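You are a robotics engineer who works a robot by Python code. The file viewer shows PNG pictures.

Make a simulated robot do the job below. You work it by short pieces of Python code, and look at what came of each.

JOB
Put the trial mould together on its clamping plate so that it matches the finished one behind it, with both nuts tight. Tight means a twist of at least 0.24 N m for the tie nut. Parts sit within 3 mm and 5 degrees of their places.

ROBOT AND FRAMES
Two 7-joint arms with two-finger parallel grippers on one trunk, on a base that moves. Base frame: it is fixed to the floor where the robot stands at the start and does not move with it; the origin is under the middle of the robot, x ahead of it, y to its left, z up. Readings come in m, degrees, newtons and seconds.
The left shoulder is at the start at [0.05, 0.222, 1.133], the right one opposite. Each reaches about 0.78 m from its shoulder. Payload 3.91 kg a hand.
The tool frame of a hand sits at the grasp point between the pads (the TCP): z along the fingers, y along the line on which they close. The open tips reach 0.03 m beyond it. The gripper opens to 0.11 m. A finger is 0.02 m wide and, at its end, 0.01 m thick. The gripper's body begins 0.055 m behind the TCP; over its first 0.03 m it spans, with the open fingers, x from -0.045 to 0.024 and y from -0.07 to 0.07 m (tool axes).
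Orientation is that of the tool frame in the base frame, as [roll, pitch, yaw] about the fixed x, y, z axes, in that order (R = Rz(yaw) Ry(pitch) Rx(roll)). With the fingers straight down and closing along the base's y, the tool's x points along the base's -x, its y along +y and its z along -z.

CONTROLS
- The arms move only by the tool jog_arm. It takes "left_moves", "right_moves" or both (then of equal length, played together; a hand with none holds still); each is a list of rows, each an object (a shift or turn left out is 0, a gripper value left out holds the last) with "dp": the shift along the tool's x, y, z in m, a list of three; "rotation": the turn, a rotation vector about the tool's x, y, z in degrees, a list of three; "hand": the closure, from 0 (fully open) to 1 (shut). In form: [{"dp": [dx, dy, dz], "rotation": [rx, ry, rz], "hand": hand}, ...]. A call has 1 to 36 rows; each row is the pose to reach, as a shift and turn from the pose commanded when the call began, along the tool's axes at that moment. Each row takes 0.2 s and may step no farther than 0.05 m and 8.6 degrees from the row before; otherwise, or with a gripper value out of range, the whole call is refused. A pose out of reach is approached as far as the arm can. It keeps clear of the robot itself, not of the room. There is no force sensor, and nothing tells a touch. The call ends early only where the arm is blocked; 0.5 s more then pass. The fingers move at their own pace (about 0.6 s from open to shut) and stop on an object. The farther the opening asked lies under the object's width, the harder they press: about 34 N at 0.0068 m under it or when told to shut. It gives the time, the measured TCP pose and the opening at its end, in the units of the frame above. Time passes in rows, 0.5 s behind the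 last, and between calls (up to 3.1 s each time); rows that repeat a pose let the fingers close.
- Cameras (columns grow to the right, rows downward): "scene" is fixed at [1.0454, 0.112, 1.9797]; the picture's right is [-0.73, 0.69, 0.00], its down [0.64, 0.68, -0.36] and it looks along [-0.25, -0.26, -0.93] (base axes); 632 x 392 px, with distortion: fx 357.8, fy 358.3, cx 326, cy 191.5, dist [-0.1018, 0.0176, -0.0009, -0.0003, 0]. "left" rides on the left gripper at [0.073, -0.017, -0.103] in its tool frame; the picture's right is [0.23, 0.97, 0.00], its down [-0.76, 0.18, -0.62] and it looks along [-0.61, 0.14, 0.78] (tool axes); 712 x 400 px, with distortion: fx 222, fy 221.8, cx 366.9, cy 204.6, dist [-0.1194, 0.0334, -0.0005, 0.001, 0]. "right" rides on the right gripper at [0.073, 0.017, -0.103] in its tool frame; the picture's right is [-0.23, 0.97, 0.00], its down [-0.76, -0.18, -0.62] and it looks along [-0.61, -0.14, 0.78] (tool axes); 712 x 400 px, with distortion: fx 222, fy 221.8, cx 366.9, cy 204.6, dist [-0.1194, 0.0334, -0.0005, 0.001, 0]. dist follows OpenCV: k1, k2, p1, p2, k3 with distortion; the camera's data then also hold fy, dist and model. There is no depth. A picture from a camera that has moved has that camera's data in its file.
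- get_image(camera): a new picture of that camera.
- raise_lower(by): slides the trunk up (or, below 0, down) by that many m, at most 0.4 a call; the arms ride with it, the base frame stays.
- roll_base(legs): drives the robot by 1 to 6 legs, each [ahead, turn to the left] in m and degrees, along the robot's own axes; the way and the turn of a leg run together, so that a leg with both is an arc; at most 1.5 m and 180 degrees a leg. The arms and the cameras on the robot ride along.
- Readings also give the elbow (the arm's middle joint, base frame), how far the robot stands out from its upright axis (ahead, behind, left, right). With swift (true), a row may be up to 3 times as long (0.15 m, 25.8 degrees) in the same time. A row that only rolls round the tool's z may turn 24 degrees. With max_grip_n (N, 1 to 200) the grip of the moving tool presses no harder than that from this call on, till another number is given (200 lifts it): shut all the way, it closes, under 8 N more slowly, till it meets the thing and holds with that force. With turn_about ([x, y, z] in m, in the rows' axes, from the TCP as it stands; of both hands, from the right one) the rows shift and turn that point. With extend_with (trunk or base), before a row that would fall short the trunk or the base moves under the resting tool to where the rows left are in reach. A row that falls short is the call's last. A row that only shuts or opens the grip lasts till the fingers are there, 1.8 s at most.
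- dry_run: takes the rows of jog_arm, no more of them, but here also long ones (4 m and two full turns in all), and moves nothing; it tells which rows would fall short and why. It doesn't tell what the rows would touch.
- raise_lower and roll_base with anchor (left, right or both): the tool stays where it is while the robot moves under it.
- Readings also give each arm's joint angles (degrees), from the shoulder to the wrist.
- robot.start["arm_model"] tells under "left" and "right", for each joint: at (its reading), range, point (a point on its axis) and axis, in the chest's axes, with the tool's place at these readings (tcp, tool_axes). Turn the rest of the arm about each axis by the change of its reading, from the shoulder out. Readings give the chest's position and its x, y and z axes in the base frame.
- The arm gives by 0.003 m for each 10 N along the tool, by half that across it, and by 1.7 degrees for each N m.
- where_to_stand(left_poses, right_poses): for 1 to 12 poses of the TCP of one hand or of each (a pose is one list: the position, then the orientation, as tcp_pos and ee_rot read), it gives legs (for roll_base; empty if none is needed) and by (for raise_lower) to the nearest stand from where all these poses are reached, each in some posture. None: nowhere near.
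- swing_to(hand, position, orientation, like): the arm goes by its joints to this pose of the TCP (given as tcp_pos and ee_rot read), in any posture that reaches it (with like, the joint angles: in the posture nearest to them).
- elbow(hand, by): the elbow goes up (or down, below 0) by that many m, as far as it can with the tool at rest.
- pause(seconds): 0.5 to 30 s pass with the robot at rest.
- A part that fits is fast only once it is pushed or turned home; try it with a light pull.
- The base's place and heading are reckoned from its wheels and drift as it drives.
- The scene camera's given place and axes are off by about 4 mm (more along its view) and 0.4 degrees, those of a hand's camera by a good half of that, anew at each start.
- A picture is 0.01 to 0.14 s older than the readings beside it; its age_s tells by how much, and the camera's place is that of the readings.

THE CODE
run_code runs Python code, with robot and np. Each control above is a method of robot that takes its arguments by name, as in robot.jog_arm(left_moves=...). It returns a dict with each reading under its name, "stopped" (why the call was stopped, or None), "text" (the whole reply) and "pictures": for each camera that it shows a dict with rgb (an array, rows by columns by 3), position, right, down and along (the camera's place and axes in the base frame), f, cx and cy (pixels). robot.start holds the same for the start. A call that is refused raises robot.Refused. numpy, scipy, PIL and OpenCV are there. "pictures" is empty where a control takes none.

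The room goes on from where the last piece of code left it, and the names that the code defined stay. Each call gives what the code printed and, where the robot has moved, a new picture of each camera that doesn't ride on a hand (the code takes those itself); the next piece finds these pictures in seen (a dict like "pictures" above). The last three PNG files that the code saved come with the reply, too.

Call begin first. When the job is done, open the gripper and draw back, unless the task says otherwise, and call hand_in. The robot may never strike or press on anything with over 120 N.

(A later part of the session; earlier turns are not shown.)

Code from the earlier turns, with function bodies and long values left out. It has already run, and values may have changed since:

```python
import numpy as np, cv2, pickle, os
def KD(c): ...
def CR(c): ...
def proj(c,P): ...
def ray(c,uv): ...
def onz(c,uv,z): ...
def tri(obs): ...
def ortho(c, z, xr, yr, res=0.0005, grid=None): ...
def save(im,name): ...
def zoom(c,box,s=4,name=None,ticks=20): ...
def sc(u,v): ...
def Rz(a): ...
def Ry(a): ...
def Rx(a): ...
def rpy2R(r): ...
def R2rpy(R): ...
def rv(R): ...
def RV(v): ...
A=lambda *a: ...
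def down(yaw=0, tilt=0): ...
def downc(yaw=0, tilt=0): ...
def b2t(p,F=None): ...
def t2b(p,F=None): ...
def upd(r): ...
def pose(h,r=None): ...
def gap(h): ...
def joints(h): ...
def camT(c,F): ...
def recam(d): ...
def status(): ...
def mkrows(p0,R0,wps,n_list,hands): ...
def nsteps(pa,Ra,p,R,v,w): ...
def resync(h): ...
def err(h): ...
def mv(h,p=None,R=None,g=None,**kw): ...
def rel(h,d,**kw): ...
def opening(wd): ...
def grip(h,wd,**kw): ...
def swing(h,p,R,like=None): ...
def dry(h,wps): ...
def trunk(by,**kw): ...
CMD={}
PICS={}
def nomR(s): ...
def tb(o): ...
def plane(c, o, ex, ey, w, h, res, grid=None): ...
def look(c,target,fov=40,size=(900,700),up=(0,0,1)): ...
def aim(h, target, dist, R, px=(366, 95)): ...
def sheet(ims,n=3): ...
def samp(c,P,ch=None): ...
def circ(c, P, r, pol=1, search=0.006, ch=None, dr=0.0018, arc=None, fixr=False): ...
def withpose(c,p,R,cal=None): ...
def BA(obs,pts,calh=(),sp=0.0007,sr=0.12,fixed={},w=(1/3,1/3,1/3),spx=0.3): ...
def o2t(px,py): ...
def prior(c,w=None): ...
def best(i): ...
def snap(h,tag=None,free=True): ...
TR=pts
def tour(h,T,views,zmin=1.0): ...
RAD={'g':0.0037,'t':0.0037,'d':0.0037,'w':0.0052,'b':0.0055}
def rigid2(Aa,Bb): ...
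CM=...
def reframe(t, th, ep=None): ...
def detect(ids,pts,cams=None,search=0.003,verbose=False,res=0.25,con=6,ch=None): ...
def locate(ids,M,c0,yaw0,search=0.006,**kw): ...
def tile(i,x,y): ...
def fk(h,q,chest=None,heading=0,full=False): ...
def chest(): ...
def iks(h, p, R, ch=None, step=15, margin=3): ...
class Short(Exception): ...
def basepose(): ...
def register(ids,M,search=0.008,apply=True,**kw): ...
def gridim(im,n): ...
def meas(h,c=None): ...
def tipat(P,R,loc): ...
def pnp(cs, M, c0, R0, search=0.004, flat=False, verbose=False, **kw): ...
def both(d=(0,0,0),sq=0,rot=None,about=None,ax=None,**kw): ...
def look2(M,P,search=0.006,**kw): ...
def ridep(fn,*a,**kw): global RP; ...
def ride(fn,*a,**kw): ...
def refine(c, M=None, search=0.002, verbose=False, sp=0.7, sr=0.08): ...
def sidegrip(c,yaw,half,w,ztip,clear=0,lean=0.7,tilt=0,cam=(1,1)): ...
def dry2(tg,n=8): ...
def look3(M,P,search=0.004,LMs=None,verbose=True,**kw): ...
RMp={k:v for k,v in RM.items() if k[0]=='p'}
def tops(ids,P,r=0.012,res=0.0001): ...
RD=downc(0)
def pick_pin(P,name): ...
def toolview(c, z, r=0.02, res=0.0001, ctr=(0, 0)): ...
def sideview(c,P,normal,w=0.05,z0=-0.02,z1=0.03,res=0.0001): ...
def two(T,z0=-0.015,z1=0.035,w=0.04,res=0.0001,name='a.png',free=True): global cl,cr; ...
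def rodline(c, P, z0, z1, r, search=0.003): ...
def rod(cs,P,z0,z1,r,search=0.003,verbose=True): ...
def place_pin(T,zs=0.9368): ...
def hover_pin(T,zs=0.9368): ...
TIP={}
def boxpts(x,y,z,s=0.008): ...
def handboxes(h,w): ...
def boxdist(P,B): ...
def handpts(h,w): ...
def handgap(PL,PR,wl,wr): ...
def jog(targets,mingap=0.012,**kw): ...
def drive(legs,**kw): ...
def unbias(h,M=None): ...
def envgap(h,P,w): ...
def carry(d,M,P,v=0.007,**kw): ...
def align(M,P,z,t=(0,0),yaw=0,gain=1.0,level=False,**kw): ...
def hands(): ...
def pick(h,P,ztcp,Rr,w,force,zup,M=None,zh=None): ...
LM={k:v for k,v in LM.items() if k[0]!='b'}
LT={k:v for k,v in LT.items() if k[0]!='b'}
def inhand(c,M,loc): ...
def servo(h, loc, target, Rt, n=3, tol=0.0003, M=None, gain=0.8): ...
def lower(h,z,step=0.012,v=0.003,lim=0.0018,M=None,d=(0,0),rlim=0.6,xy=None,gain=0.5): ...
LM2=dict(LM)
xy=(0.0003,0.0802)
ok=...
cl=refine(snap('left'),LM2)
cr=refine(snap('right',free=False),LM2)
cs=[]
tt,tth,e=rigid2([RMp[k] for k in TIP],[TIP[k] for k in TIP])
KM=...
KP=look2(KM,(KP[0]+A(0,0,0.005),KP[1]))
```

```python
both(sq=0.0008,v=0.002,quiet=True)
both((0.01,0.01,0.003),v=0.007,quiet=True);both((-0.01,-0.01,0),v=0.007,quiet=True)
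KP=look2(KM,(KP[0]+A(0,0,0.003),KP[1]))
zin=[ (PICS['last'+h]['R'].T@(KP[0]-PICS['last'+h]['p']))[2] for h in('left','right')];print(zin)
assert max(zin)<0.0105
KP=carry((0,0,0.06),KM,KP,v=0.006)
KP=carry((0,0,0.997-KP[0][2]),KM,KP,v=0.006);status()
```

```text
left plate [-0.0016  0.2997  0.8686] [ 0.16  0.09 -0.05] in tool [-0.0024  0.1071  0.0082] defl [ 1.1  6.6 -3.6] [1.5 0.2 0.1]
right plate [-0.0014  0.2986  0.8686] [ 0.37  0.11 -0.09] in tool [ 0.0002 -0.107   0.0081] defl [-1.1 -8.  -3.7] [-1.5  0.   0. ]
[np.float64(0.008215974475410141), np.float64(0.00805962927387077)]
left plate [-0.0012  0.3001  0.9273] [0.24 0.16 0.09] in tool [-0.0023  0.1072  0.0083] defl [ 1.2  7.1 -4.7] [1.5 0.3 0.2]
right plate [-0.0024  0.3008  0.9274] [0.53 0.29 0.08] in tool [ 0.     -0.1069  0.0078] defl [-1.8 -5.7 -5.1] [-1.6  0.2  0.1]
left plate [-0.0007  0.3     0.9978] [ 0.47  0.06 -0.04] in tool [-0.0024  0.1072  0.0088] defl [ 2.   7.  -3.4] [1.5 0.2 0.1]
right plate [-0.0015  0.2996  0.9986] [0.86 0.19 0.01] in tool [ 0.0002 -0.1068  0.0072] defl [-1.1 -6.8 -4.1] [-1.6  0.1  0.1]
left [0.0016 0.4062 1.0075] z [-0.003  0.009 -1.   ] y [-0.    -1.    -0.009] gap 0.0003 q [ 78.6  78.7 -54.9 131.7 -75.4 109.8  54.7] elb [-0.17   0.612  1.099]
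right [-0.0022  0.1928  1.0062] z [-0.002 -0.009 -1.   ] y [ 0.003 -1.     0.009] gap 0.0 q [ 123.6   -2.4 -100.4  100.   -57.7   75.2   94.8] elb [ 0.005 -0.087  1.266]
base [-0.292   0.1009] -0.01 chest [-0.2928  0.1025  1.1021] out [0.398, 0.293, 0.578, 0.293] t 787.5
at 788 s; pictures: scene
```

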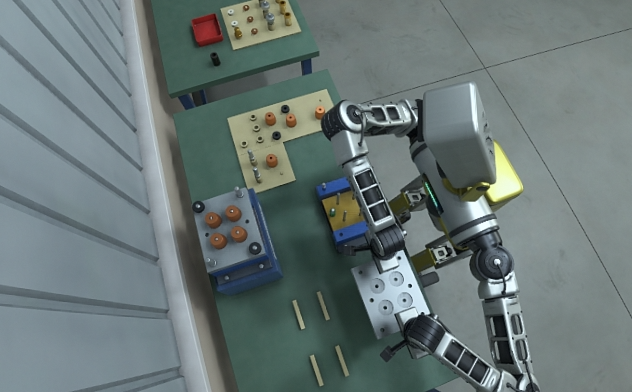

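```python
KP=carry((0,-0.15,0),KM,KP,v=0.006)
KP=carry((-KP[0][0],-KP[0][1],0),KM,KP,v=0.006);status()
LM4={k:LM[k] for k in('w1','w2','w3','w4')};LM4.update(LT)
for h in('left','right'): refine(snap(h,free=False),LM4,verbose=True)
KP=look3(KM,KP,LMs=LM4)
save(sheet([PICS['lastleft']['rgb'],PICS['lastright']['rgb']],1),'a.png')
c=PICS['lastleft']
save(sideview(c,KP[0]+A(0.04,0.098,0),(0,1,0),0.09,-0.04,0.005,0.0001),'b.png')
```

```text
left plate [-0.0016  0.1503  0.9979] [ 0.    0.06 -0.  ] in tool [-0.0021  0.107   0.0079] defl [ 0.9  7.2 -4.3] [ 1.5  0.2 -0. ]
right plate [-0.0021  0.15    0.9983] [0.26 0.15 0.01] in tool [ 0.0002 -0.107   0.0083] defl [-1.8 -6.5 -3.4] [-1.5  0.2  0.1]
left plate [0.0008 0.0001 0.9966] [0.08 0.03 0.36] in tool [-0.0018  0.1071  0.0078] defl [ 0.8  7.2 -5.1] [1.8 0.2 0.1]
right plate [ 0.     -0.0005  0.9982] [0.29 0.14 0.33] in tool [-0.0001 -0.107   0.0085] defl [-0.8 -6.9 -3.5] [-1.4  0.3  0.3]
left [0.001  0.1067 1.0057] z [-0.004  0.014 -1.   ] y [ 0.002 -1.    -0.014] gap 0.0003 q [ 99.1  15.6 -79.1 115.9 -75.9  98.6 102.1] elb [0.04  0.386 1.153]
right [ 0.0009 -0.1074  1.0075] z [-0.005 -0.007 -1.   ] y [ 0.007 -1.     0.007] gap 0.0 q [ 128.6   61.2 -109.1  134.7  -66.6   89.    70. ] elb [-0.113 -0.37   1.197]
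base [-0.292   0.1009] -0.01 chest [-0.2945  0.1032  1.1015] out [0.398, 0.293, 0.341, 0.537] t 798.6
refine left [ 0.07 -0.98  0.08 -0.02 -0.   -0.06] ['w1', 'w3', 'ecC'] px 0.27
refine right [ 0.21 -0.26 -1.08  0.04 -0.02 -0.08] ['w2', 'w4', 'ecC'] px 0.2
  left plate [ 0.0008 -0.0009  0.9967] [0.08 0.03 0.3 ] in tool [-0.0018  0.1071  0.0078] defl [ 0.9  6.2 -5. ] [1.8 0.2 0.1]
  right plate [ 0.0004 -0.0007  0.9972] [0.33 0.13 0.26] in tool [-0.0001 -0.107   0.0085] defl [-0.6 -7.2 -4.6] [-1.4  0.2  0.2]
pnp [ 0.0006 -0.0007  0.9971] rpy [0.23 0.08 0.27] ['c0', 'c1', 'c2', 'c5', 'k0', 'k1', 'k2', 'k3', 'c0', 'c1', 'c2', 'c3', 'k0', 'k1', 'k2', 'k3'] px 0.61
at 799 s; pictures: scene, a.png, b.png
```

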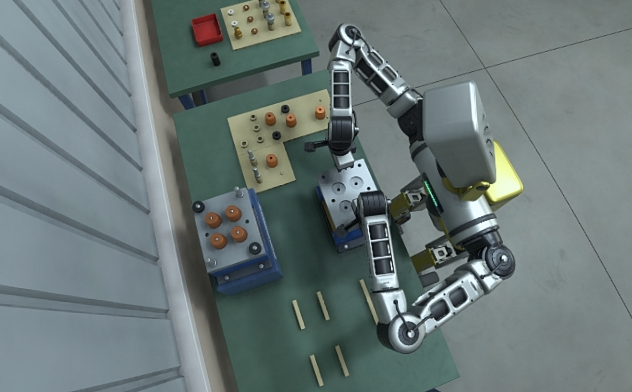

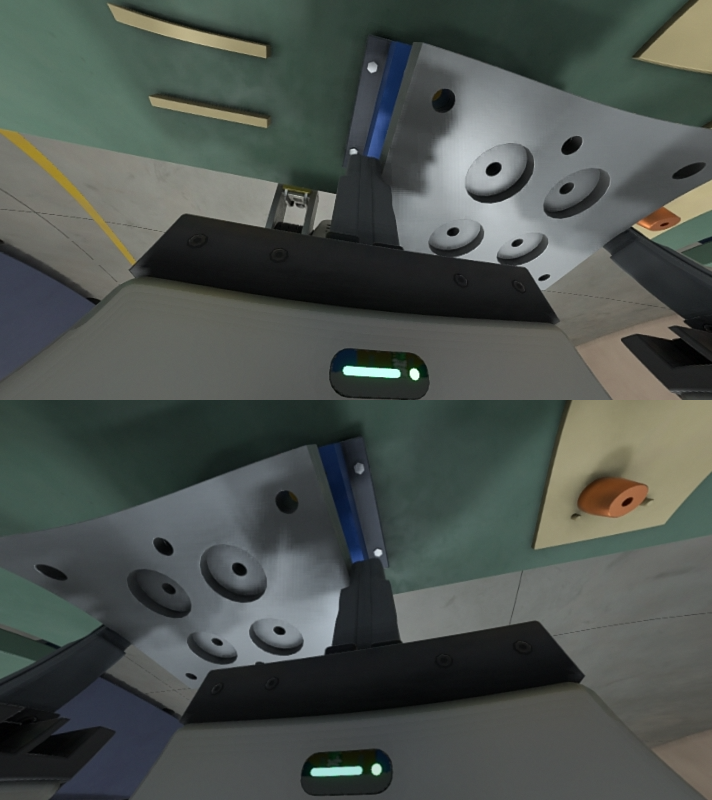

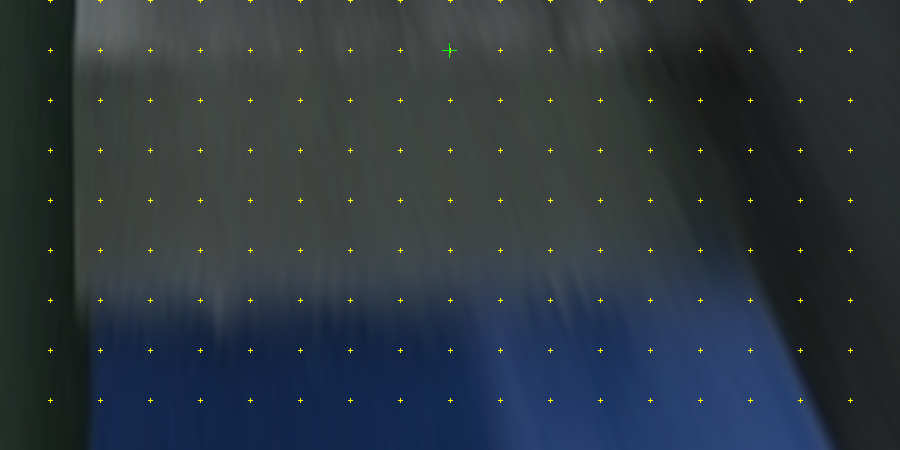

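```python
tg=(-0.0003,0.0001)
KP=align(KM,KP,0.984,tg,-0.1,gain=0.8,LMs=LM4)
for k in range(3):
    KP=align(KM,KP,0.9805,tg,-0.1,gain=0.6,level=True,LMs=LM4)
    if np.linalg.norm(KP[0][:2]-tg)<0.0004 and abs(R2rpy(KP[1])[2]+0.1)<0.25: break
```

```text
left plate [0.0005 0.0012 0.9842] [-0.38 -0.02  0.09] in tool [-0.002   0.1071  0.0072] defl [ 1.2  7.6 -5.3] [1.6 0.1 0.3]
  right plate [0.0001 0.0015 0.9844] [-0.08  0.14 -0.02] in tool [ 0.0001 -0.1071  0.0092] defl [-0.2 -5.7 -3.5] [-1.4  0.3  0.3]
pnp [0.0003 0.0013 0.9845] rpy [-0.29  0.07  0.04] ['c0', 'c1', 'c2', 'c5', 'k0', 'k1', 'k2', 'k3', 'c0', 'c1', 'c2', 'c3', 'k0', 'k1', 'k2', 'k3'] px 0.55
  left plate [-0.0001  0.0002  0.9799] [-0.3  -0.17 -0.12] in tool [-0.0022  0.1071  0.0074] defl [ 1.2  7.3 -5.7] [ 1.5 -0.   0.3]
  right plate [-0.0002  0.0002  0.9803] [ 0.04  0.03 -0.14] in tool [-0.0004 -0.1071  0.0091] defl [-0.2 -6.3 -3.5] [-1.5  0.2 -0. ]
pnp [-0.0001  0.0003  0.9802] rpy [-0.09 -0.07 -0.15] ['c0', 'c1', 'c2', 'c5', 'k0', 'k1', 'k2', 'k3', 'c0', 'c1', 'c2', 'c3', 'c4', 'k0', 'k1', 'k2', 'k3'] px 0.51
at 801 s; pictures: scene
```

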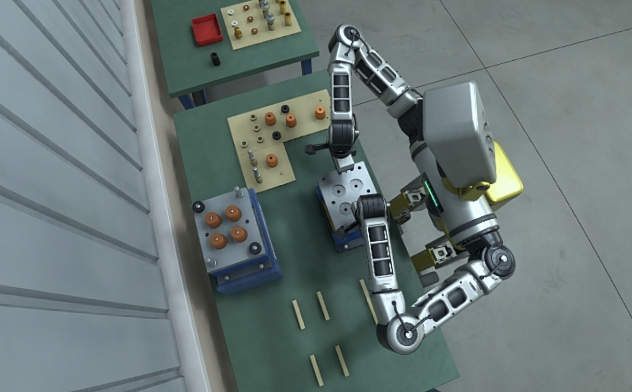

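```python
def descend(P,z,step,M,tg=(0,0),v=0.0012):
    while P[0][2]>z+0.0008:
        dz=min(step,P[0][2]-z);dd=np.clip((A(tg)-P[0][:2])*0.5,-0.0003,0.0003)
        both((dd[0],dd[1],-dz),v=v,quiet=True,hold=1)
        Q=look3(M,(P[0]+A(0,0,-dz),P[1]),LMs=LM4,verbose=False,search=0.003)
        df=[(PICS['last'+h]['p']-CMD[h][0])[2]*1e3 for h in('left','right')];print('   defl z',np.round(df,1))
        if Q is None: return P,False
        P=Q
        if np.mean(df)>-2.8 or np.abs(R2rpy(P[1])[:2]).max()>1.0: print('halt');return P,False
    return P,True
KP,ok=descend(KP,0.962,0.003,KM,tg=(-0.0001,0))
save(sheet([PICS['lastleft']['rgb'],PICS['lastright']['rgb']],1),'a.png')
```

```text
pnp [0.0001 0.0001 0.9771] rpy [ 0.18 -0.07 -0.22] ['c0', 'c1', 'c2', 'c5', 'k0', 'k1', 'k2', 'k3', 'c0', 'c1', 'c2', 'c3', 'k0', 'k1', 'k2', 'k3'] px 0.76
   defl z [-5.7 -3.7]
pnp [-0.0001 -0.0005  0.9737] rpy [-0.06  0.01 -0.25] ['c0', 'c1', 'c2', 'c5', 'k0', 'k1', 'k2', 'k3', 'c0', 'c1', 'c2', 'c3', 'k0', 'k1', 'k2', 'k3'] px 0.57
   defl z [-6.1 -4. ]
pnp [-0.0006  0.0002  0.9707] rpy [-0.17 -0.02 -0.18] ['c0', 'c1', 'c2', 'c5', 'k0', 'k1', 'k2', 'k3', 'c0', 'c1', 'c2', 'c3', 'k0', 'k1', 'k2', 'k3'] px 0.35
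   defl z [-5.6 -4.4]
refine: nothing
pnp [ 0.     -0.0001  0.9682] rpy [ 0.14  0.04 -0.13] ['c0', 'c1', 'c2', 'c5', 'k0', 'k1', 'k2', 'k3', 'c0', 'c1', 'c2', 'c3', 'k0', 'k1', 'k2', 'k3'] px 0.73
   defl z [-4.7 -4.3]
pnp [-0.0001  0.0002  0.9654] rpy [-0.   -0.   -0.13] ['c0', 'c1', 'c2', 'c5', 'k0', 'k1', 'k2', 'k3', 'c0', 'c1', 'c2', 'c3', 'k0', 'k1', 'k2', 'k3'] px 0.27
   defl z [-4.8 -4. ]
pnp [ 0.0002 -0.0003  0.9625] rpy [ 0.13 -0.03 -0.45] ['c0', 'c1', 'c2', 'c5', 'k0', 'k1', 'k2', 'k3', 'c0', 'c1', 'c2', 'c3', 'k0', 'k1', 'k2', 'k3'] px 0.44
   defl z [-4.6 -4.1]
at 806 s; pictures: scene, a.png
```

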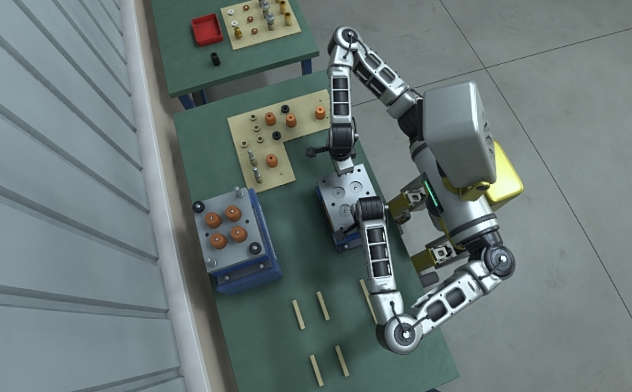

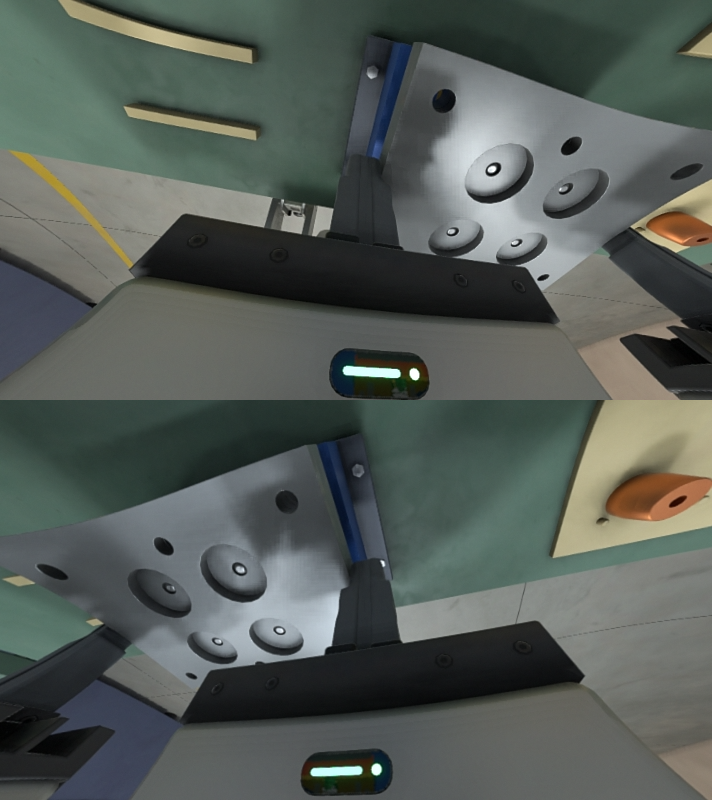

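```python
KM2={k:KM[k] for k in('c0','c1','c5','k0','k1','k2','k3')}
both(rot=(0,0,0.15),about=KP[0],quiet=True)
KP,ok=descend(KP,0.939,0.006,KM2,v=0.002)
if ok: KP,ok=descend(KP,0.919,0.003,KM2)
save(sheet([PICS['lastleft']['rgb'],PICS['lastright']['rgb']],1),'a.png')
```

```text
pnp [-0.0002 -0.0003  0.9567] rpy [0.18 0.01 0.02] ['c0', 'c1', 'c5', 'k0', 'k1', 'k2', 'k3', 'c0', 'c1', 'k0', 'k1', 'k2', 'k3'] px 0.52
   defl z [-5.  -3.2]
pnp [-0.0004 -0.0002  0.9505] rpy [-0.05 -0.02 -0.15] ['c0', 'c1', 'c5', 'k0', 'k1', 'k2', 'k3', 'c0', 'c1', 'k0', 'k1', 'k2', 'k3'] px 0.32
   defl z [-4.7 -3.8]
pnp [-0.0002  0.0005  0.9438] rpy [-0.06  0.02  0.09] ['c0', 'c1', 'c5', 'k0', 'k1', 'k2', 'k3', 'c0', 'c1', 'k0', 'k1', 'k2', 'k3'] px 0.26
   defl z [-5.7 -4.2]
refine: nothing
pnp [-0.0002  0.0009  0.9387] rpy [0.09 0.12 0.04] ['c0', 'c1', 'c5', 'k0', 'k1', 'k2', 'k3', 'c0', 'c1', 'k0', 'k1', 'k2', 'k3'] px 0.66
   defl z [-5.9 -4. ]
refine: nothing
pnp [ 0.     -0.0004  0.9371] rpy [-0.07  0.04  0.08] ['c0', 'c1', 'c5', 'k0', 'k1', 'k2', 'k3', 'c0', 'c1', 'k0', 'k1', 'k2', 'k3'] px 0.40
   defl z [-4.1 -3. ]
pnp [ 0.0004 -0.0002  0.9332] rpy [0.1  0.11 0.16] ['c0', 'c1', 'c5', 'k0', 'k1', 'k2', 'k3', 'c0', 'c1', 'k0', 'k1', 'k2', 'k3'] px 1.49
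   defl z [-5.7 -3.3]
refine: nothing
pnp [0.0004 0.0002 0.9303] rpy [ 0.35  0.09 -0.07] ['c0', 'c1', 'c5', 'k0', 'k1', 'k2', 'k3', 'c0', 'c1', 'k0', 'k1', 'k2', 'k3'] px 1.35
   defl z [-5.5 -3.3]
pnp [ 0.0001 -0.0001  0.9274] rpy [-0.04 -0.01 -0.21] ['c0', 'c1', 'c5', 'k0', 'k1', 'k2', 'k3', 'c0', 'c1', 'k0', 'k1', 'k2', 'k3'] px 0.40
   defl z [-5.3 -3.7]
pnp [ 0.0003 -0.0004  0.9255] rpy [-0.23  0.   -0.29] ['c0', 'c1', 'k0', 'k1', 'k2', 'k3', 'c0', 'c1', 'k0', 'k1', 'k2', 'k3'] px 0.26
   defl z [-4.  -2.9]
refine: nothing
pnp [0.0001 0.0008 0.9222] rpy [ 0.15 -0.04 -0.3 ] ['c0', 'c1', 'c5', 'k0', 'k1', 'k2', 'k3', 'c0', 'c1', 'k0', 'k1', 'k2', 'k3'] px 0.54
   defl z [-4.9 -2.4]
pnp [0.0003 0.0004 0.922 ] rpy [ 0.25 -0.   -0.15] ['c0', 'c1', 'k0', 'k1', 'k2', 'k3', 'c0', 'c1', 'k0', 'k1', 'k2', 'k3'] px 0.92
   defl z [-2.3  0.4]
halt
at 818 s; pictures: scene, a.png
```

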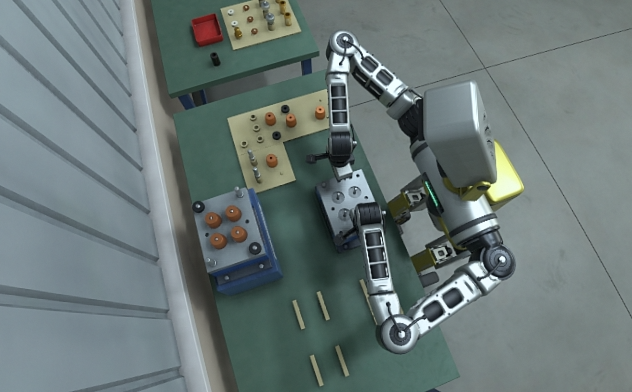

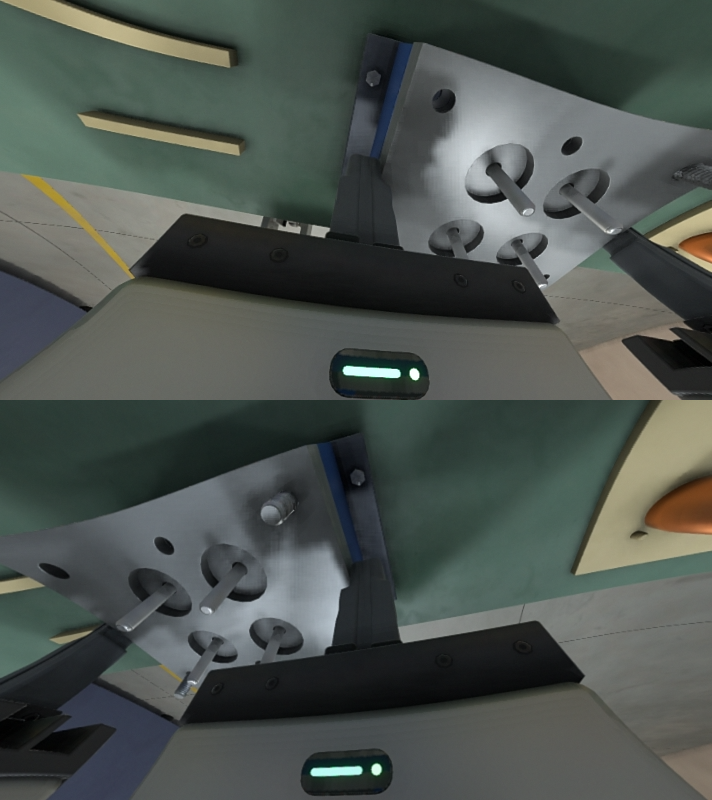

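```python
both((0,0,-0.001),v=0.001,quiet=True,hold=1)
both(sq=-0.013,v=0.002,quiet=True)
both((0,0,0.12),v=0.015)
KP=look3(KM2,KP,LMs=LM4)
save(sheet([PICS['lastleft']['rgb'],PICS['lastright']['rgb']],1),'a.png')
LM5=dict(LM4);LM5.update({k:KP[0]+KP[1]@KM[k] for k in('c0','c1','c4','c5')});LM5.update(tF=CM['tF'],tN=CM['tN'])
LM5.update({k:KP[0]+KP[1]@KM[k] for k in('k0','k1','k2','k3')})
mv('left',A(0.02,0.25,1.05),downc(-90,30),0.0,quiet=True)
cs=[]
for P,Rr in[(A(0.06,-0.40,0.97),downc(0)),(A(0.11,-0.43,0.95),down(-90)),(A(0.15,-0.40,0.96),down(-20,10))]:
    mv('right',P+A(0,0,0.02),Rr,opening(0.05),quiet=True);cs.append(refine(snap('right'),LT,verbose=True))
csN=cs
save(sheet([ortho(c,0.8455,(P[0]-0.025,P[0]+0.025),(P[1]-0.025,P[1]+0.025),0.0001,grid=0.01)[:500,:500] for P in(TR['n1'],TR['n2']) for c in cs],3),'b.png')
```

```text
left at [-0.0012  0.1148  1.0508] err mm [-1.9  2.  -0.6] deg [ 0.  -0.1 -0.1] gap 0.0003 elb z 1.18
right at [-0.0012 -0.1125  1.0526] err mm [-1.   1.1  1.8] deg [ 0.  -0.1  0.2] gap 0.0 elb z 1.21
  left plate [0.0002 0.0001 0.9209] [-0.15 -0.05 -0.14] in tool [0.0008 0.1128 0.1312] defl [-1.   1.8 -0.9] [ 0.1 -0.2 -0.1]
  right plate [0.0003 0.0003 0.9214] [ 0.02  0.03 -0.21] in tool [ 0.0009 -0.1098  0.1331] defl [-0.8  1.2  1.2] [ 0.1 -0.1  0.2]
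pnp [0.0003 0.0003 0.9213] rpy [ 0.04 -0.   -0.17] ['c0', 'c1', 'c5', 'k0', 'k1', 'k2', 'k3', 'c0', 'c1', 'k0', 'k1', 'k2', 'k3'] px 0.17
refine right [-0.05 -0.46  0.16 -0.    0.   -0.06] ['ecA', 'ecB', 'ecC', 'ecD'] px 0.24
refine right [-0.48 -0.08 -0.21 -0.    0.01 -0.  ] ['ecA', 'ecB', 'ecC'] px 0.17
refine right [ 0.54 -0.05 -0.02  0.01 -0.02 -0.06] ['ecA', 'ecB', 'ecD'] px 0.25
at 834 s; pictures: scene, a.png, b.png
```

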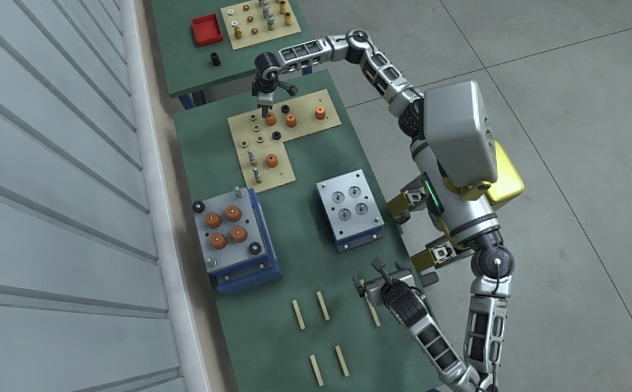

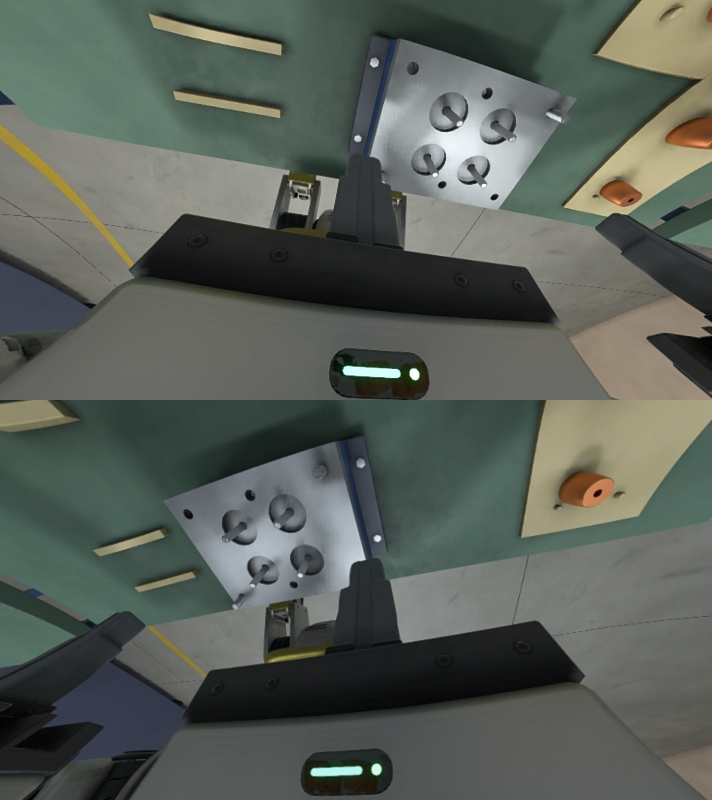

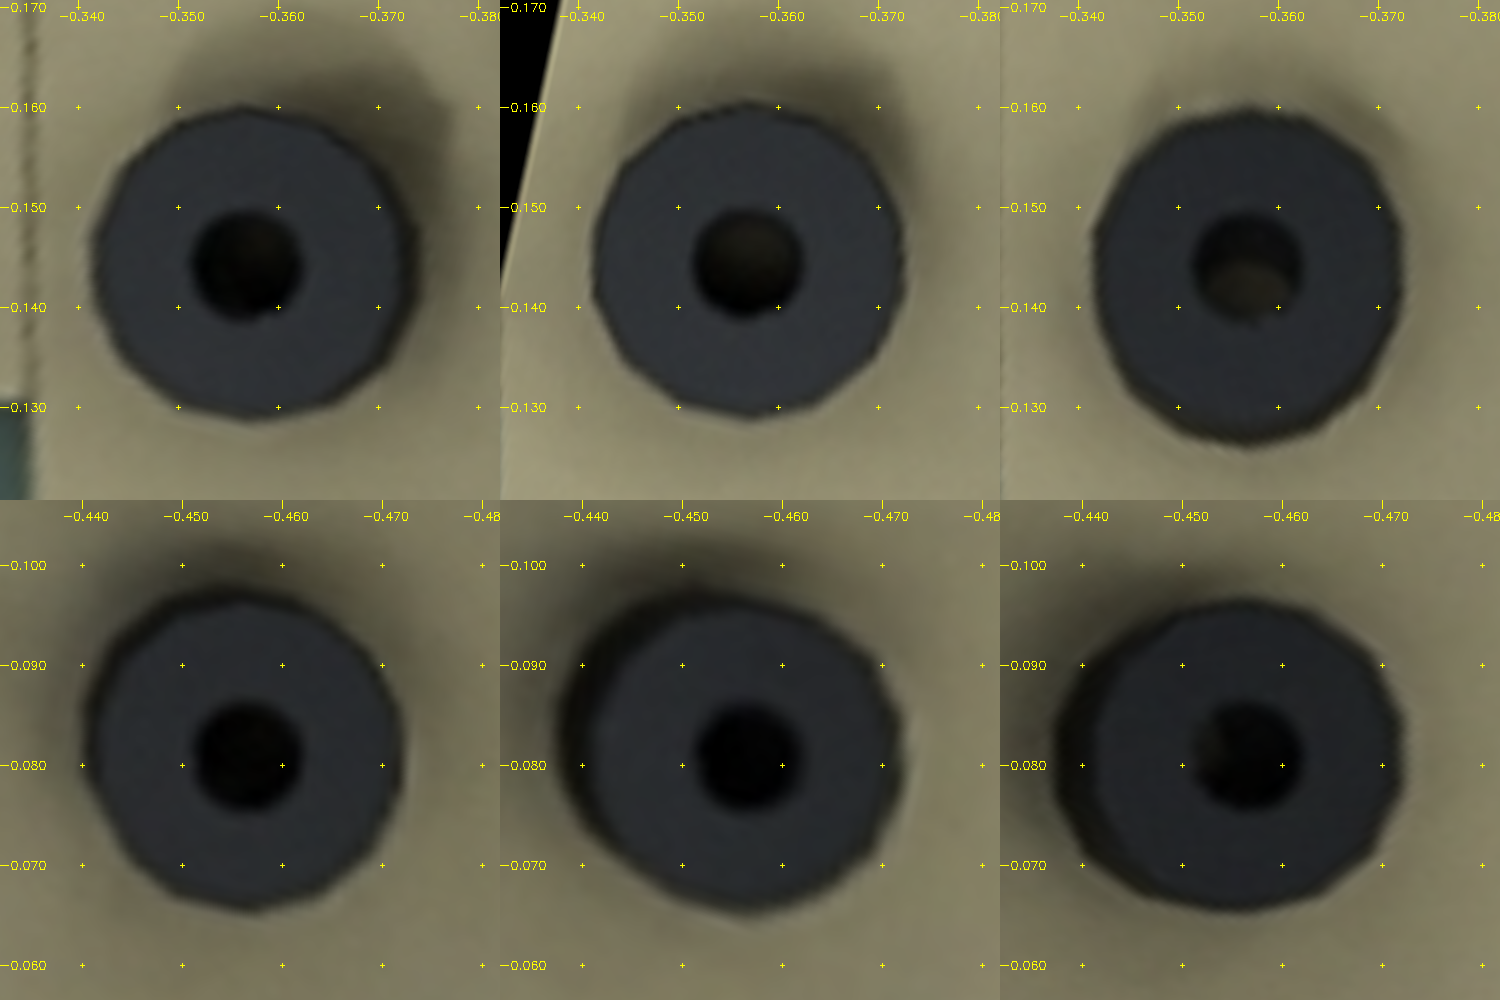

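```python
mv('right',A(0.10,-0.30,1.05),down(-90),quiet=True)
drive([[-0.05,0]]);trunk(0.04)
mv('right',A(0.0,-0.06,1.06),RD,quiet=True);b=snap('right',free=False)
mv('left',A(0.0,0.2,1.0),downc(-90,60),quiet=True);a=snap('left',free=False)
register([b['id']],{k:v for k,v in LM5.items()},0.006,verbose=True)
unbias('right',LM5);unbias('left',LM5)
RAD['n']=0.0055
mv('right',A(0.1,-0.3,1.0),RD,quiet=True)
off,zp=pick('right',(0.1444,-0.3569),0.863,RD,0.05,20,1.0,LT,zh=0.94)
c=snap('right',free=False)
f=circ(c,c['p']+c['R']@A(0,0,zp-0.845),0.0055,1,0.003);hn=c['R'].T@(f['P']-c['p']);print(hn,f['r'],f['res'])
save(toolview(c,zp-0.845,0.025),'a.png');status()
```

```text
474  w2 r5.2 w4 r5.1 ecC r4.4 c0 r5.4 c1 r5.5 c5 r5.4 tF r4.0 tN r3.9 k0 r20.4 k1 r20.4 k2 r20.4 k3 r20.4
474  w2 r5.2 w4 r5.1 ecC r4.4 c0 r5.4 c1 r5.5 c5 r5.4 tF r4.0 tN r3.9 k0 r20.4 k1 r20.4 k2 r20.4 k3 r20.4
474  w2 r5.2 w4 r5.1 ecC r4.4 c0 r5.4 c1 r5.5 c5 r5.4 tF r4.0 tN r3.9 k0 r20.4 k1 r20.4 k2 r20.4 k3 r20.4
register [-0.0006 -0.0005] yaw 0.04 n 12 / 12 res 0.18
unbias right [-1.   1.1 -0.4] [-0.1   0.04 -0.11]
unbias left [1.8 0.4 1.9] [-0.42 -0.15 -0.1 ]
offset [-2.8  0.3 -3.3]
right at [ 0.1453 -0.3571  0.8617] err mm [ 3.1 -0.4 -2. ] deg [-0.1  0.  -0.2] gap 0.0309 elb z 1.15
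part in tool [-0.4 -0.4 -0. ] TCP z 0.8619
right at [ 0.1462 -0.3559  0.9992] err mm [ 1.8  1.  -0.8] deg [-0.1  0.1  0. ] gap 0.0308 elb z 1.19
[-0.0008  0.0002  0.0169] 0.005666766404681363 0.08504562512064942
left [0.0034 0.2021 1.0014] z [ 0.    -0.868 -0.497] y [-1.     0.002 -0.003] gap 0.1098 q [ 45.3  63.6 -49.4 125.8 -65.5  52.7 -47.1] elb [-0.18   0.586  1.051]
right [ 0.1462 -0.3559  0.9992] z [-0.002 -0.002 -1.   ] y [ 0.001 -1.     0.002] gap 0.0308 q [ 110.    62.  -112.1   71.   -79.9   89.     7.4] elb [-0.144 -0.377  1.195]
base [-0.3422  0.1014] 0.05 chest [-0.3426  0.1019  1.1452] out [0.588, 0.293, 0.553, 0.54] t 853.6
at 854 s; pictures: scene, a.png
```

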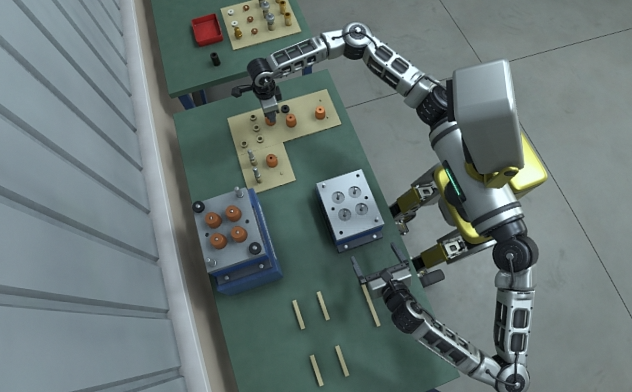

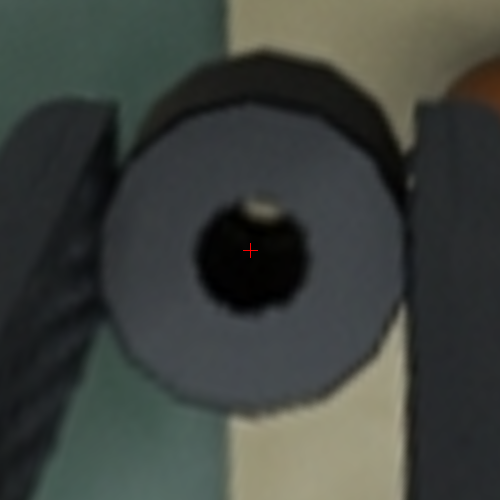

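```python
mv('right',A(0.09,-0.2,1.03),down(-90),v=0.025,quiet=True)
mv('right',A(0.058,-0.08,1.03),down(0),v=0.025,quiet=True);print(joints('right'))
Y0=float(np.clip(joints('right')[6]+160,0,70));print(Y0)
mv('right',A(0.058,-0.08,1.0),down(Y0),v=0.02,quiet=True);status()
locN=A(-0.0006,0.0002,0.0329)
T=A(0.0582,-0.0801,0.944)
c=servo('right',locN,T+A(0,0,0.004),down(Y0),n=4,M=LM5,gain=0.7)
cl=refine(snap('left'),LM5,verbose=True)
save(sideview(cl,T,(0,1,0),0.06,-0.03,0.04,0.0001),'b.png');save(sheet([cl['rgb'],c['rgb']],1),'a.png')
```

```text
[ 109.9   48.2  -99.2  112.1  -75.7   90.5 -117.3]
42.7
left [0.0026 0.201  1.0016] z [-0.001 -0.868 -0.497] y [-1.     0.004 -0.004] gap 0.1098 q [ 45.8  63.8 -50.  125.8 -65.2  52.4 -47.3] elb [-0.181  0.582  1.052]
right [ 0.0584 -0.0791  0.9993] z [-0.002  0.    -1.   ] y [-0.679  0.734  0.002] gap 0.0308 q [ 106.1   48.5 -100.9  113.2  -79.6   87.2 -159.3] elb [-0.087 -0.328  1.2  ]
base [-0.3422  0.1014] 0.05 chest [-0.3432  0.1013  1.1455] out [0.456, 0.293, 0.553, 0.496] t 861.6
 servo err mm [ 0.87  0.29 18.53] deg [-0.04  0.17  0.08]
 servo err mm [ 0.81 -0.73 -0.44] deg [-0.06  0.23 -0.01]
 servo err mm [ 0.05 -0.63 -0.22] deg [-0.2  -0.26 -0.02]
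 servo err mm [ 0.6   0.26 -0.34] deg [ 0.33 -0.37 -0.01]
 servo err mm [0.55 0.23 0.44] deg [ 0.06  0.23 -0.03]
refine left [-0.04 -0.75  0.53  0.    0.    0.01] ['w1', 'c0', 'c1', 'c4', 'c5', 'tN', 'k0', 'k1', 'k2', 'k3'] px 0.33
at 865 s; pictures: scene, b.png, a.png
```

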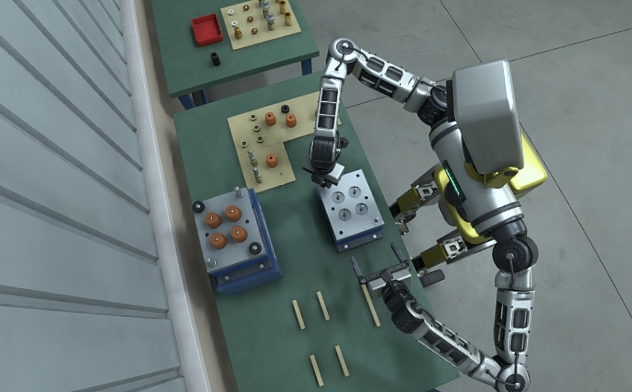

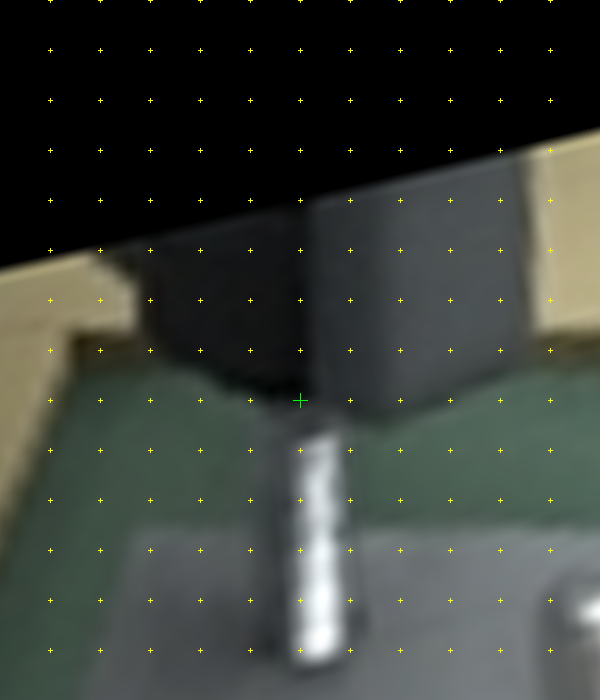

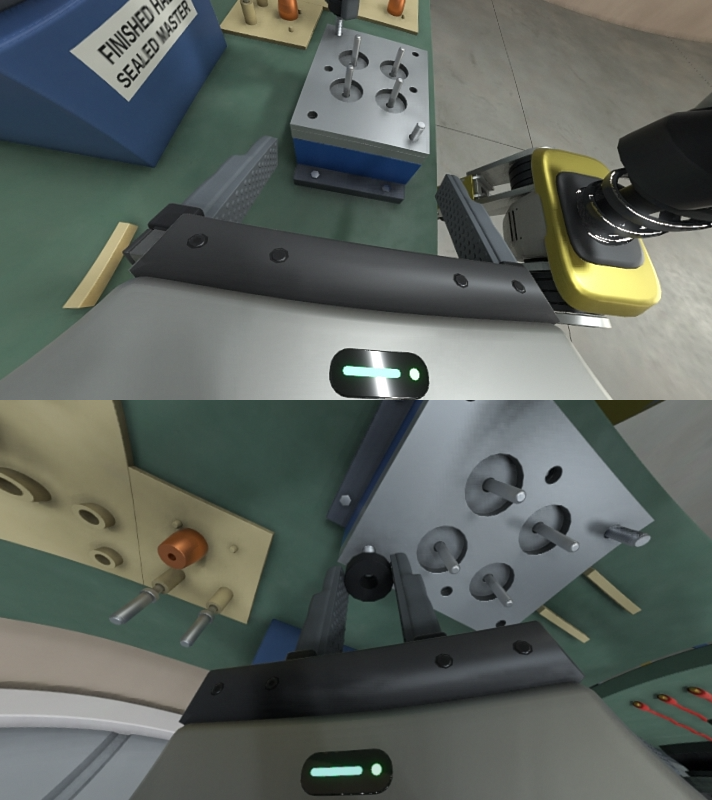

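```python
mv('left',A(0.02,0.17,0.935),downc(-90,82),v=0.02)
ok=lower('right',0.966,step=0.0015,v=0.001,M=LM5,d=(-0.0004,-0.0002),lim=0.0015)
cl=refine(snap('left'),LM5,verbose=True);c=refine(snap('right',free=False),LM5)
save(sideview(cl,T,(0,1,0),0.06,-0.03,0.04,0.0001),'b.png');save(sheet([cl['rgb'],c['rgb']],1),'a.png')
```

```text
left at [0.0204 0.1709 0.9356] err mm [0.4 0.9 0.6] deg [-0.1 -0.   0. ] gap 0.1098 elb z 0.97
 TCP [ 0.0576 -0.0802  0.9797] defl [ 1.6 -0.6 -1.3] [0.01 0.05 0.02]
 TCP [ 0.0577 -0.0802  0.9784] defl [ 1.6 -0.6 -1. ] [0.04 0.04 0.03]
 TCP [ 0.0574 -0.0812  0.9765] defl [ 1.3 -1.6 -1.5] [0.02 0.04 0.05]
 TCP [ 0.0579 -0.0809  0.9753] defl [ 1.8 -1.3 -1.2] [0.04 0.05 0.05]
 TCP [ 0.0579 -0.081   0.9738] defl [ 1.8 -1.3 -1.1] [0.05 0.03 0.02]
 TCP [ 0.058  -0.0811  0.9724] defl [ 1.9 -1.4 -1.1] [0.07 0.02 0.01]
 TCP [ 0.0581 -0.081   0.971 ] defl [ 2.  -1.4 -0.9] [0.05 0.06 0.03]
 TCP [ 0.0576 -0.0807  0.9691] defl [ 1.5 -1.  -1.3] [ 0.08  0.03 -0.  ]
 TCP [ 0.0576 -0.0807  0.9678] defl [ 1.6 -1.1 -1.2] [0.09 0.03 0.01]
 TCP [ 0.0576 -0.0807  0.9664] defl [ 1.6 -1.  -1.1] [0.06 0.04 0.02]
 TCP [ 0.0578 -0.0807  0.9663] defl [ 1.7 -1.1 -0.9] [0.05 0.06 0.06]
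refine left [-0.9  -1.22  1.07 -0.03  0.06  0.01] ['w1', 'w3', 'c0', 'c1', 'tN'] px 0.27
at 874 s; pictures: scene, b.png, a.png
```

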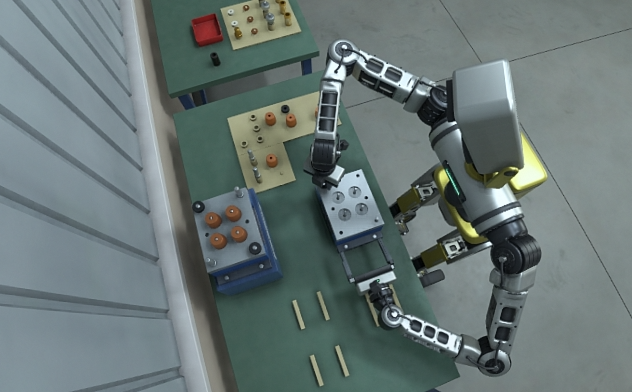

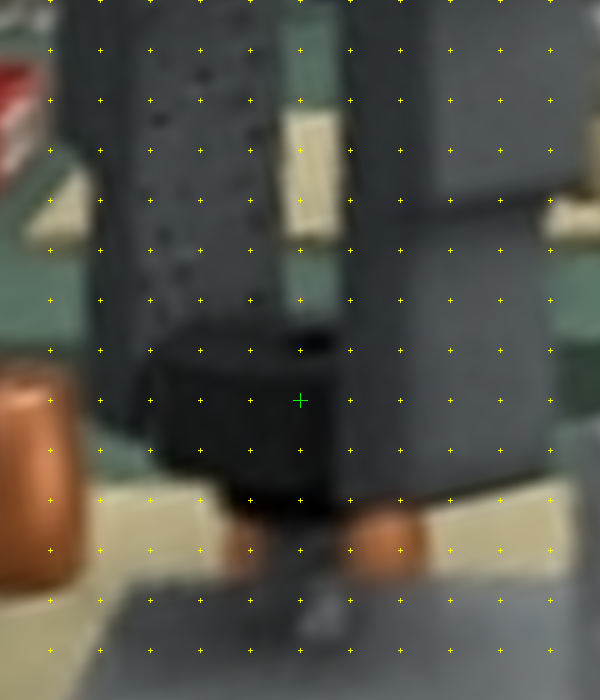

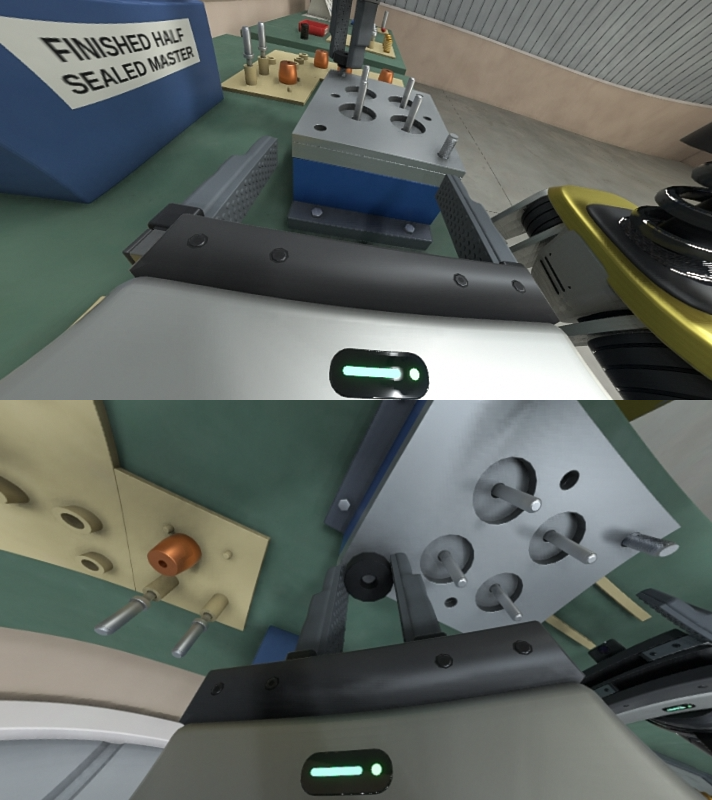

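```python
ok=lower('right',0.9515,step=0.0015,v=0.001,M=LM5,lim=0.0015)
cl=refine(snap('left'),LM5);c=refine(snap('right',free=False),LM5)
save(sideview(cl,T,(0,1,0),0.06,-0.03,0.04,0.0001),'b.png');save(toolview(c,zp-0.845,0.025),'a.png')
```

```text
TCP [ 0.0578 -0.0807  0.9643] defl [ 1.7 -1.1 -1.4] [0.02 0.08 0.05]
 TCP [ 0.0577 -0.0807  0.9628] defl [ 1.7 -1.1 -1.4] [0.04 0.04 0.04]
 TCP [ 0.0579 -0.0807  0.9615] defl [ 1.8 -1.1 -1.2] [0.07 0.   0.04]
 TCP [ 0.0581 -0.0806  0.9602] defl [ 2.  -0.9 -1. ] [0.07 0.02 0.02]
 TCP [ 0.058  -0.0806  0.9602] defl [ 2.  -1.   0.5] [ 0.08 -0.07  0.02]
 TCP [ 0.058  -0.0806  0.9602] defl [ 2. -1.  2.] [ 0.06 -0.13  0.04]
contact
at 878 s; pictures: scene, b.png, a.png
```

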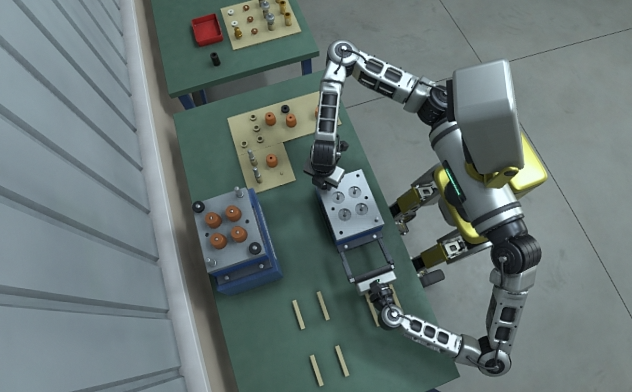

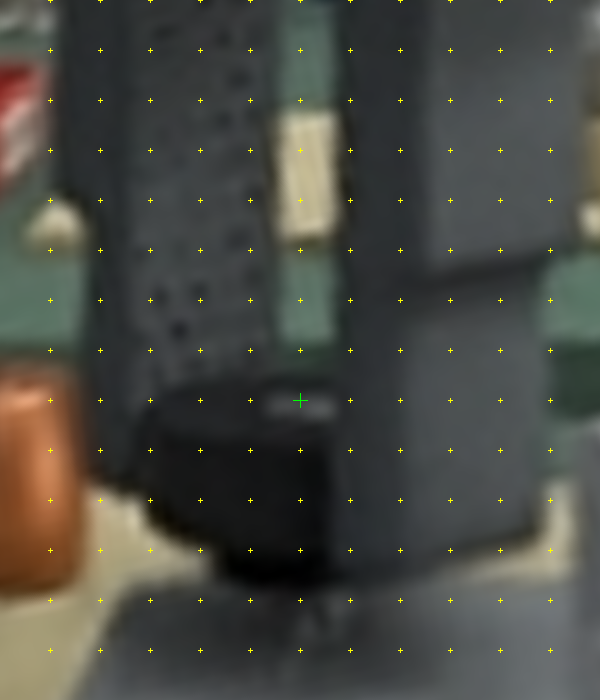

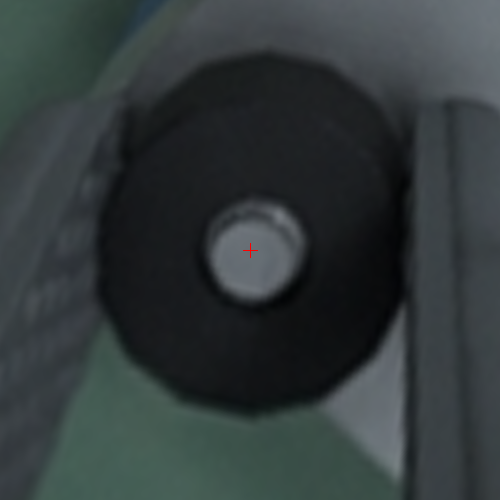

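```python
def turn(h,deg,dz=0,w=8,verbose=True,M=None,hold=0):
    p,Rr=CMD[h]
    mv(h,p+A(0,0,dz),Rz(-deg)@Rr,w=w,quiet=True,check=False,hold=hold)
    c=snap(h,free=False)
    if M: c=refine(c,M)
    e=c['p']-CMD[h][0];r=rv(pose(h)[1]@CMD[h][1].T)
    if verbose: print(' q7 %.0f z %.4f defl'%(joints(h)[6],c['p'][2]),(e*1e3).round(1),'twist %.2f'%r[2],r[:2].round(2),'gap',gap(h))
    return c,e,r
rel('right',(0,0,0.0012),v=0.001,quiet=True)
for k in range(7):
    c,e,r=turn('right',45,M=LM5)
    if r[2]>0.6 or joints('right')[6]>125: break
    if e[2]<0.0002: rel('right',(0,0,e[2]-0.0008),v=0.001,quiet=True)
cl=refine(snap('left'),LM5)
save(sideview(cl,T,(0,1,0),0.06,-0.03,0.04,0.0001),'b.png');save(toolview(c,zp-0.845,0.025),'a.png');status()
```

```text
q7 -114 z 0.9599 defl [ 1.5 -0.5  0.5] twist 0.48 [-0.09 -0.13] gap 0.0307
 q7 -69 z 0.9598 defl [1.4 0.  0.4] twist 0.48 [-0.16 -0.17] gap 0.0307
 q7 -24 z 0.9596 defl [1.8 0.2 0.2] twist 0.48 [ 0.16 -0.12] gap 0.0307
 q7 22 z 0.9595 defl [2.2 0.1 0.7] twist 0.08 [ 0.03 -0.2 ] gap 0.0307
 q7 67 z 0.9591 defl [ 2.2 -0.2  0.4] twist 0.08 [ 0.08 -0.27] gap 0.0304
 q7 112 z 0.9590 defl [ 2.3 -0.4  0.3] twist -0.02 [-0.07 -0.32] gap 0.0307
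 q7 156 z 0.9584 defl [ 2.1 -0.4 -0.3] twist -0.02 [-0.08 -0.38] gap 0.0306
left [0.0201 0.1706 0.9355] z [ 0.002 -0.99  -0.143] y [-1.    -0.003  0.001] gap 0.1098 q [ 24.6  51.1 -45.2 111.3 -49.3  46.6 -81.1] elb [-0.199  0.549  0.969]
right [ 0.0572 -0.0805  0.959 ] z [ 0.005 -0.004 -1.   ] y [-0.999  0.041 -0.005] gap 0.0306 q [ 109.    47.1 -111.9  114.3  -81.6   77.8  156.3] elb [-0.083 -0.324  1.206]
base [-0.3422  0.1014] 0.05 chest [-0.343   0.1018  1.1439] out [0.457, 0.293, 0.519, 0.495] t 889.9
at 890 s; pictures: scene, b.png, a.png
```

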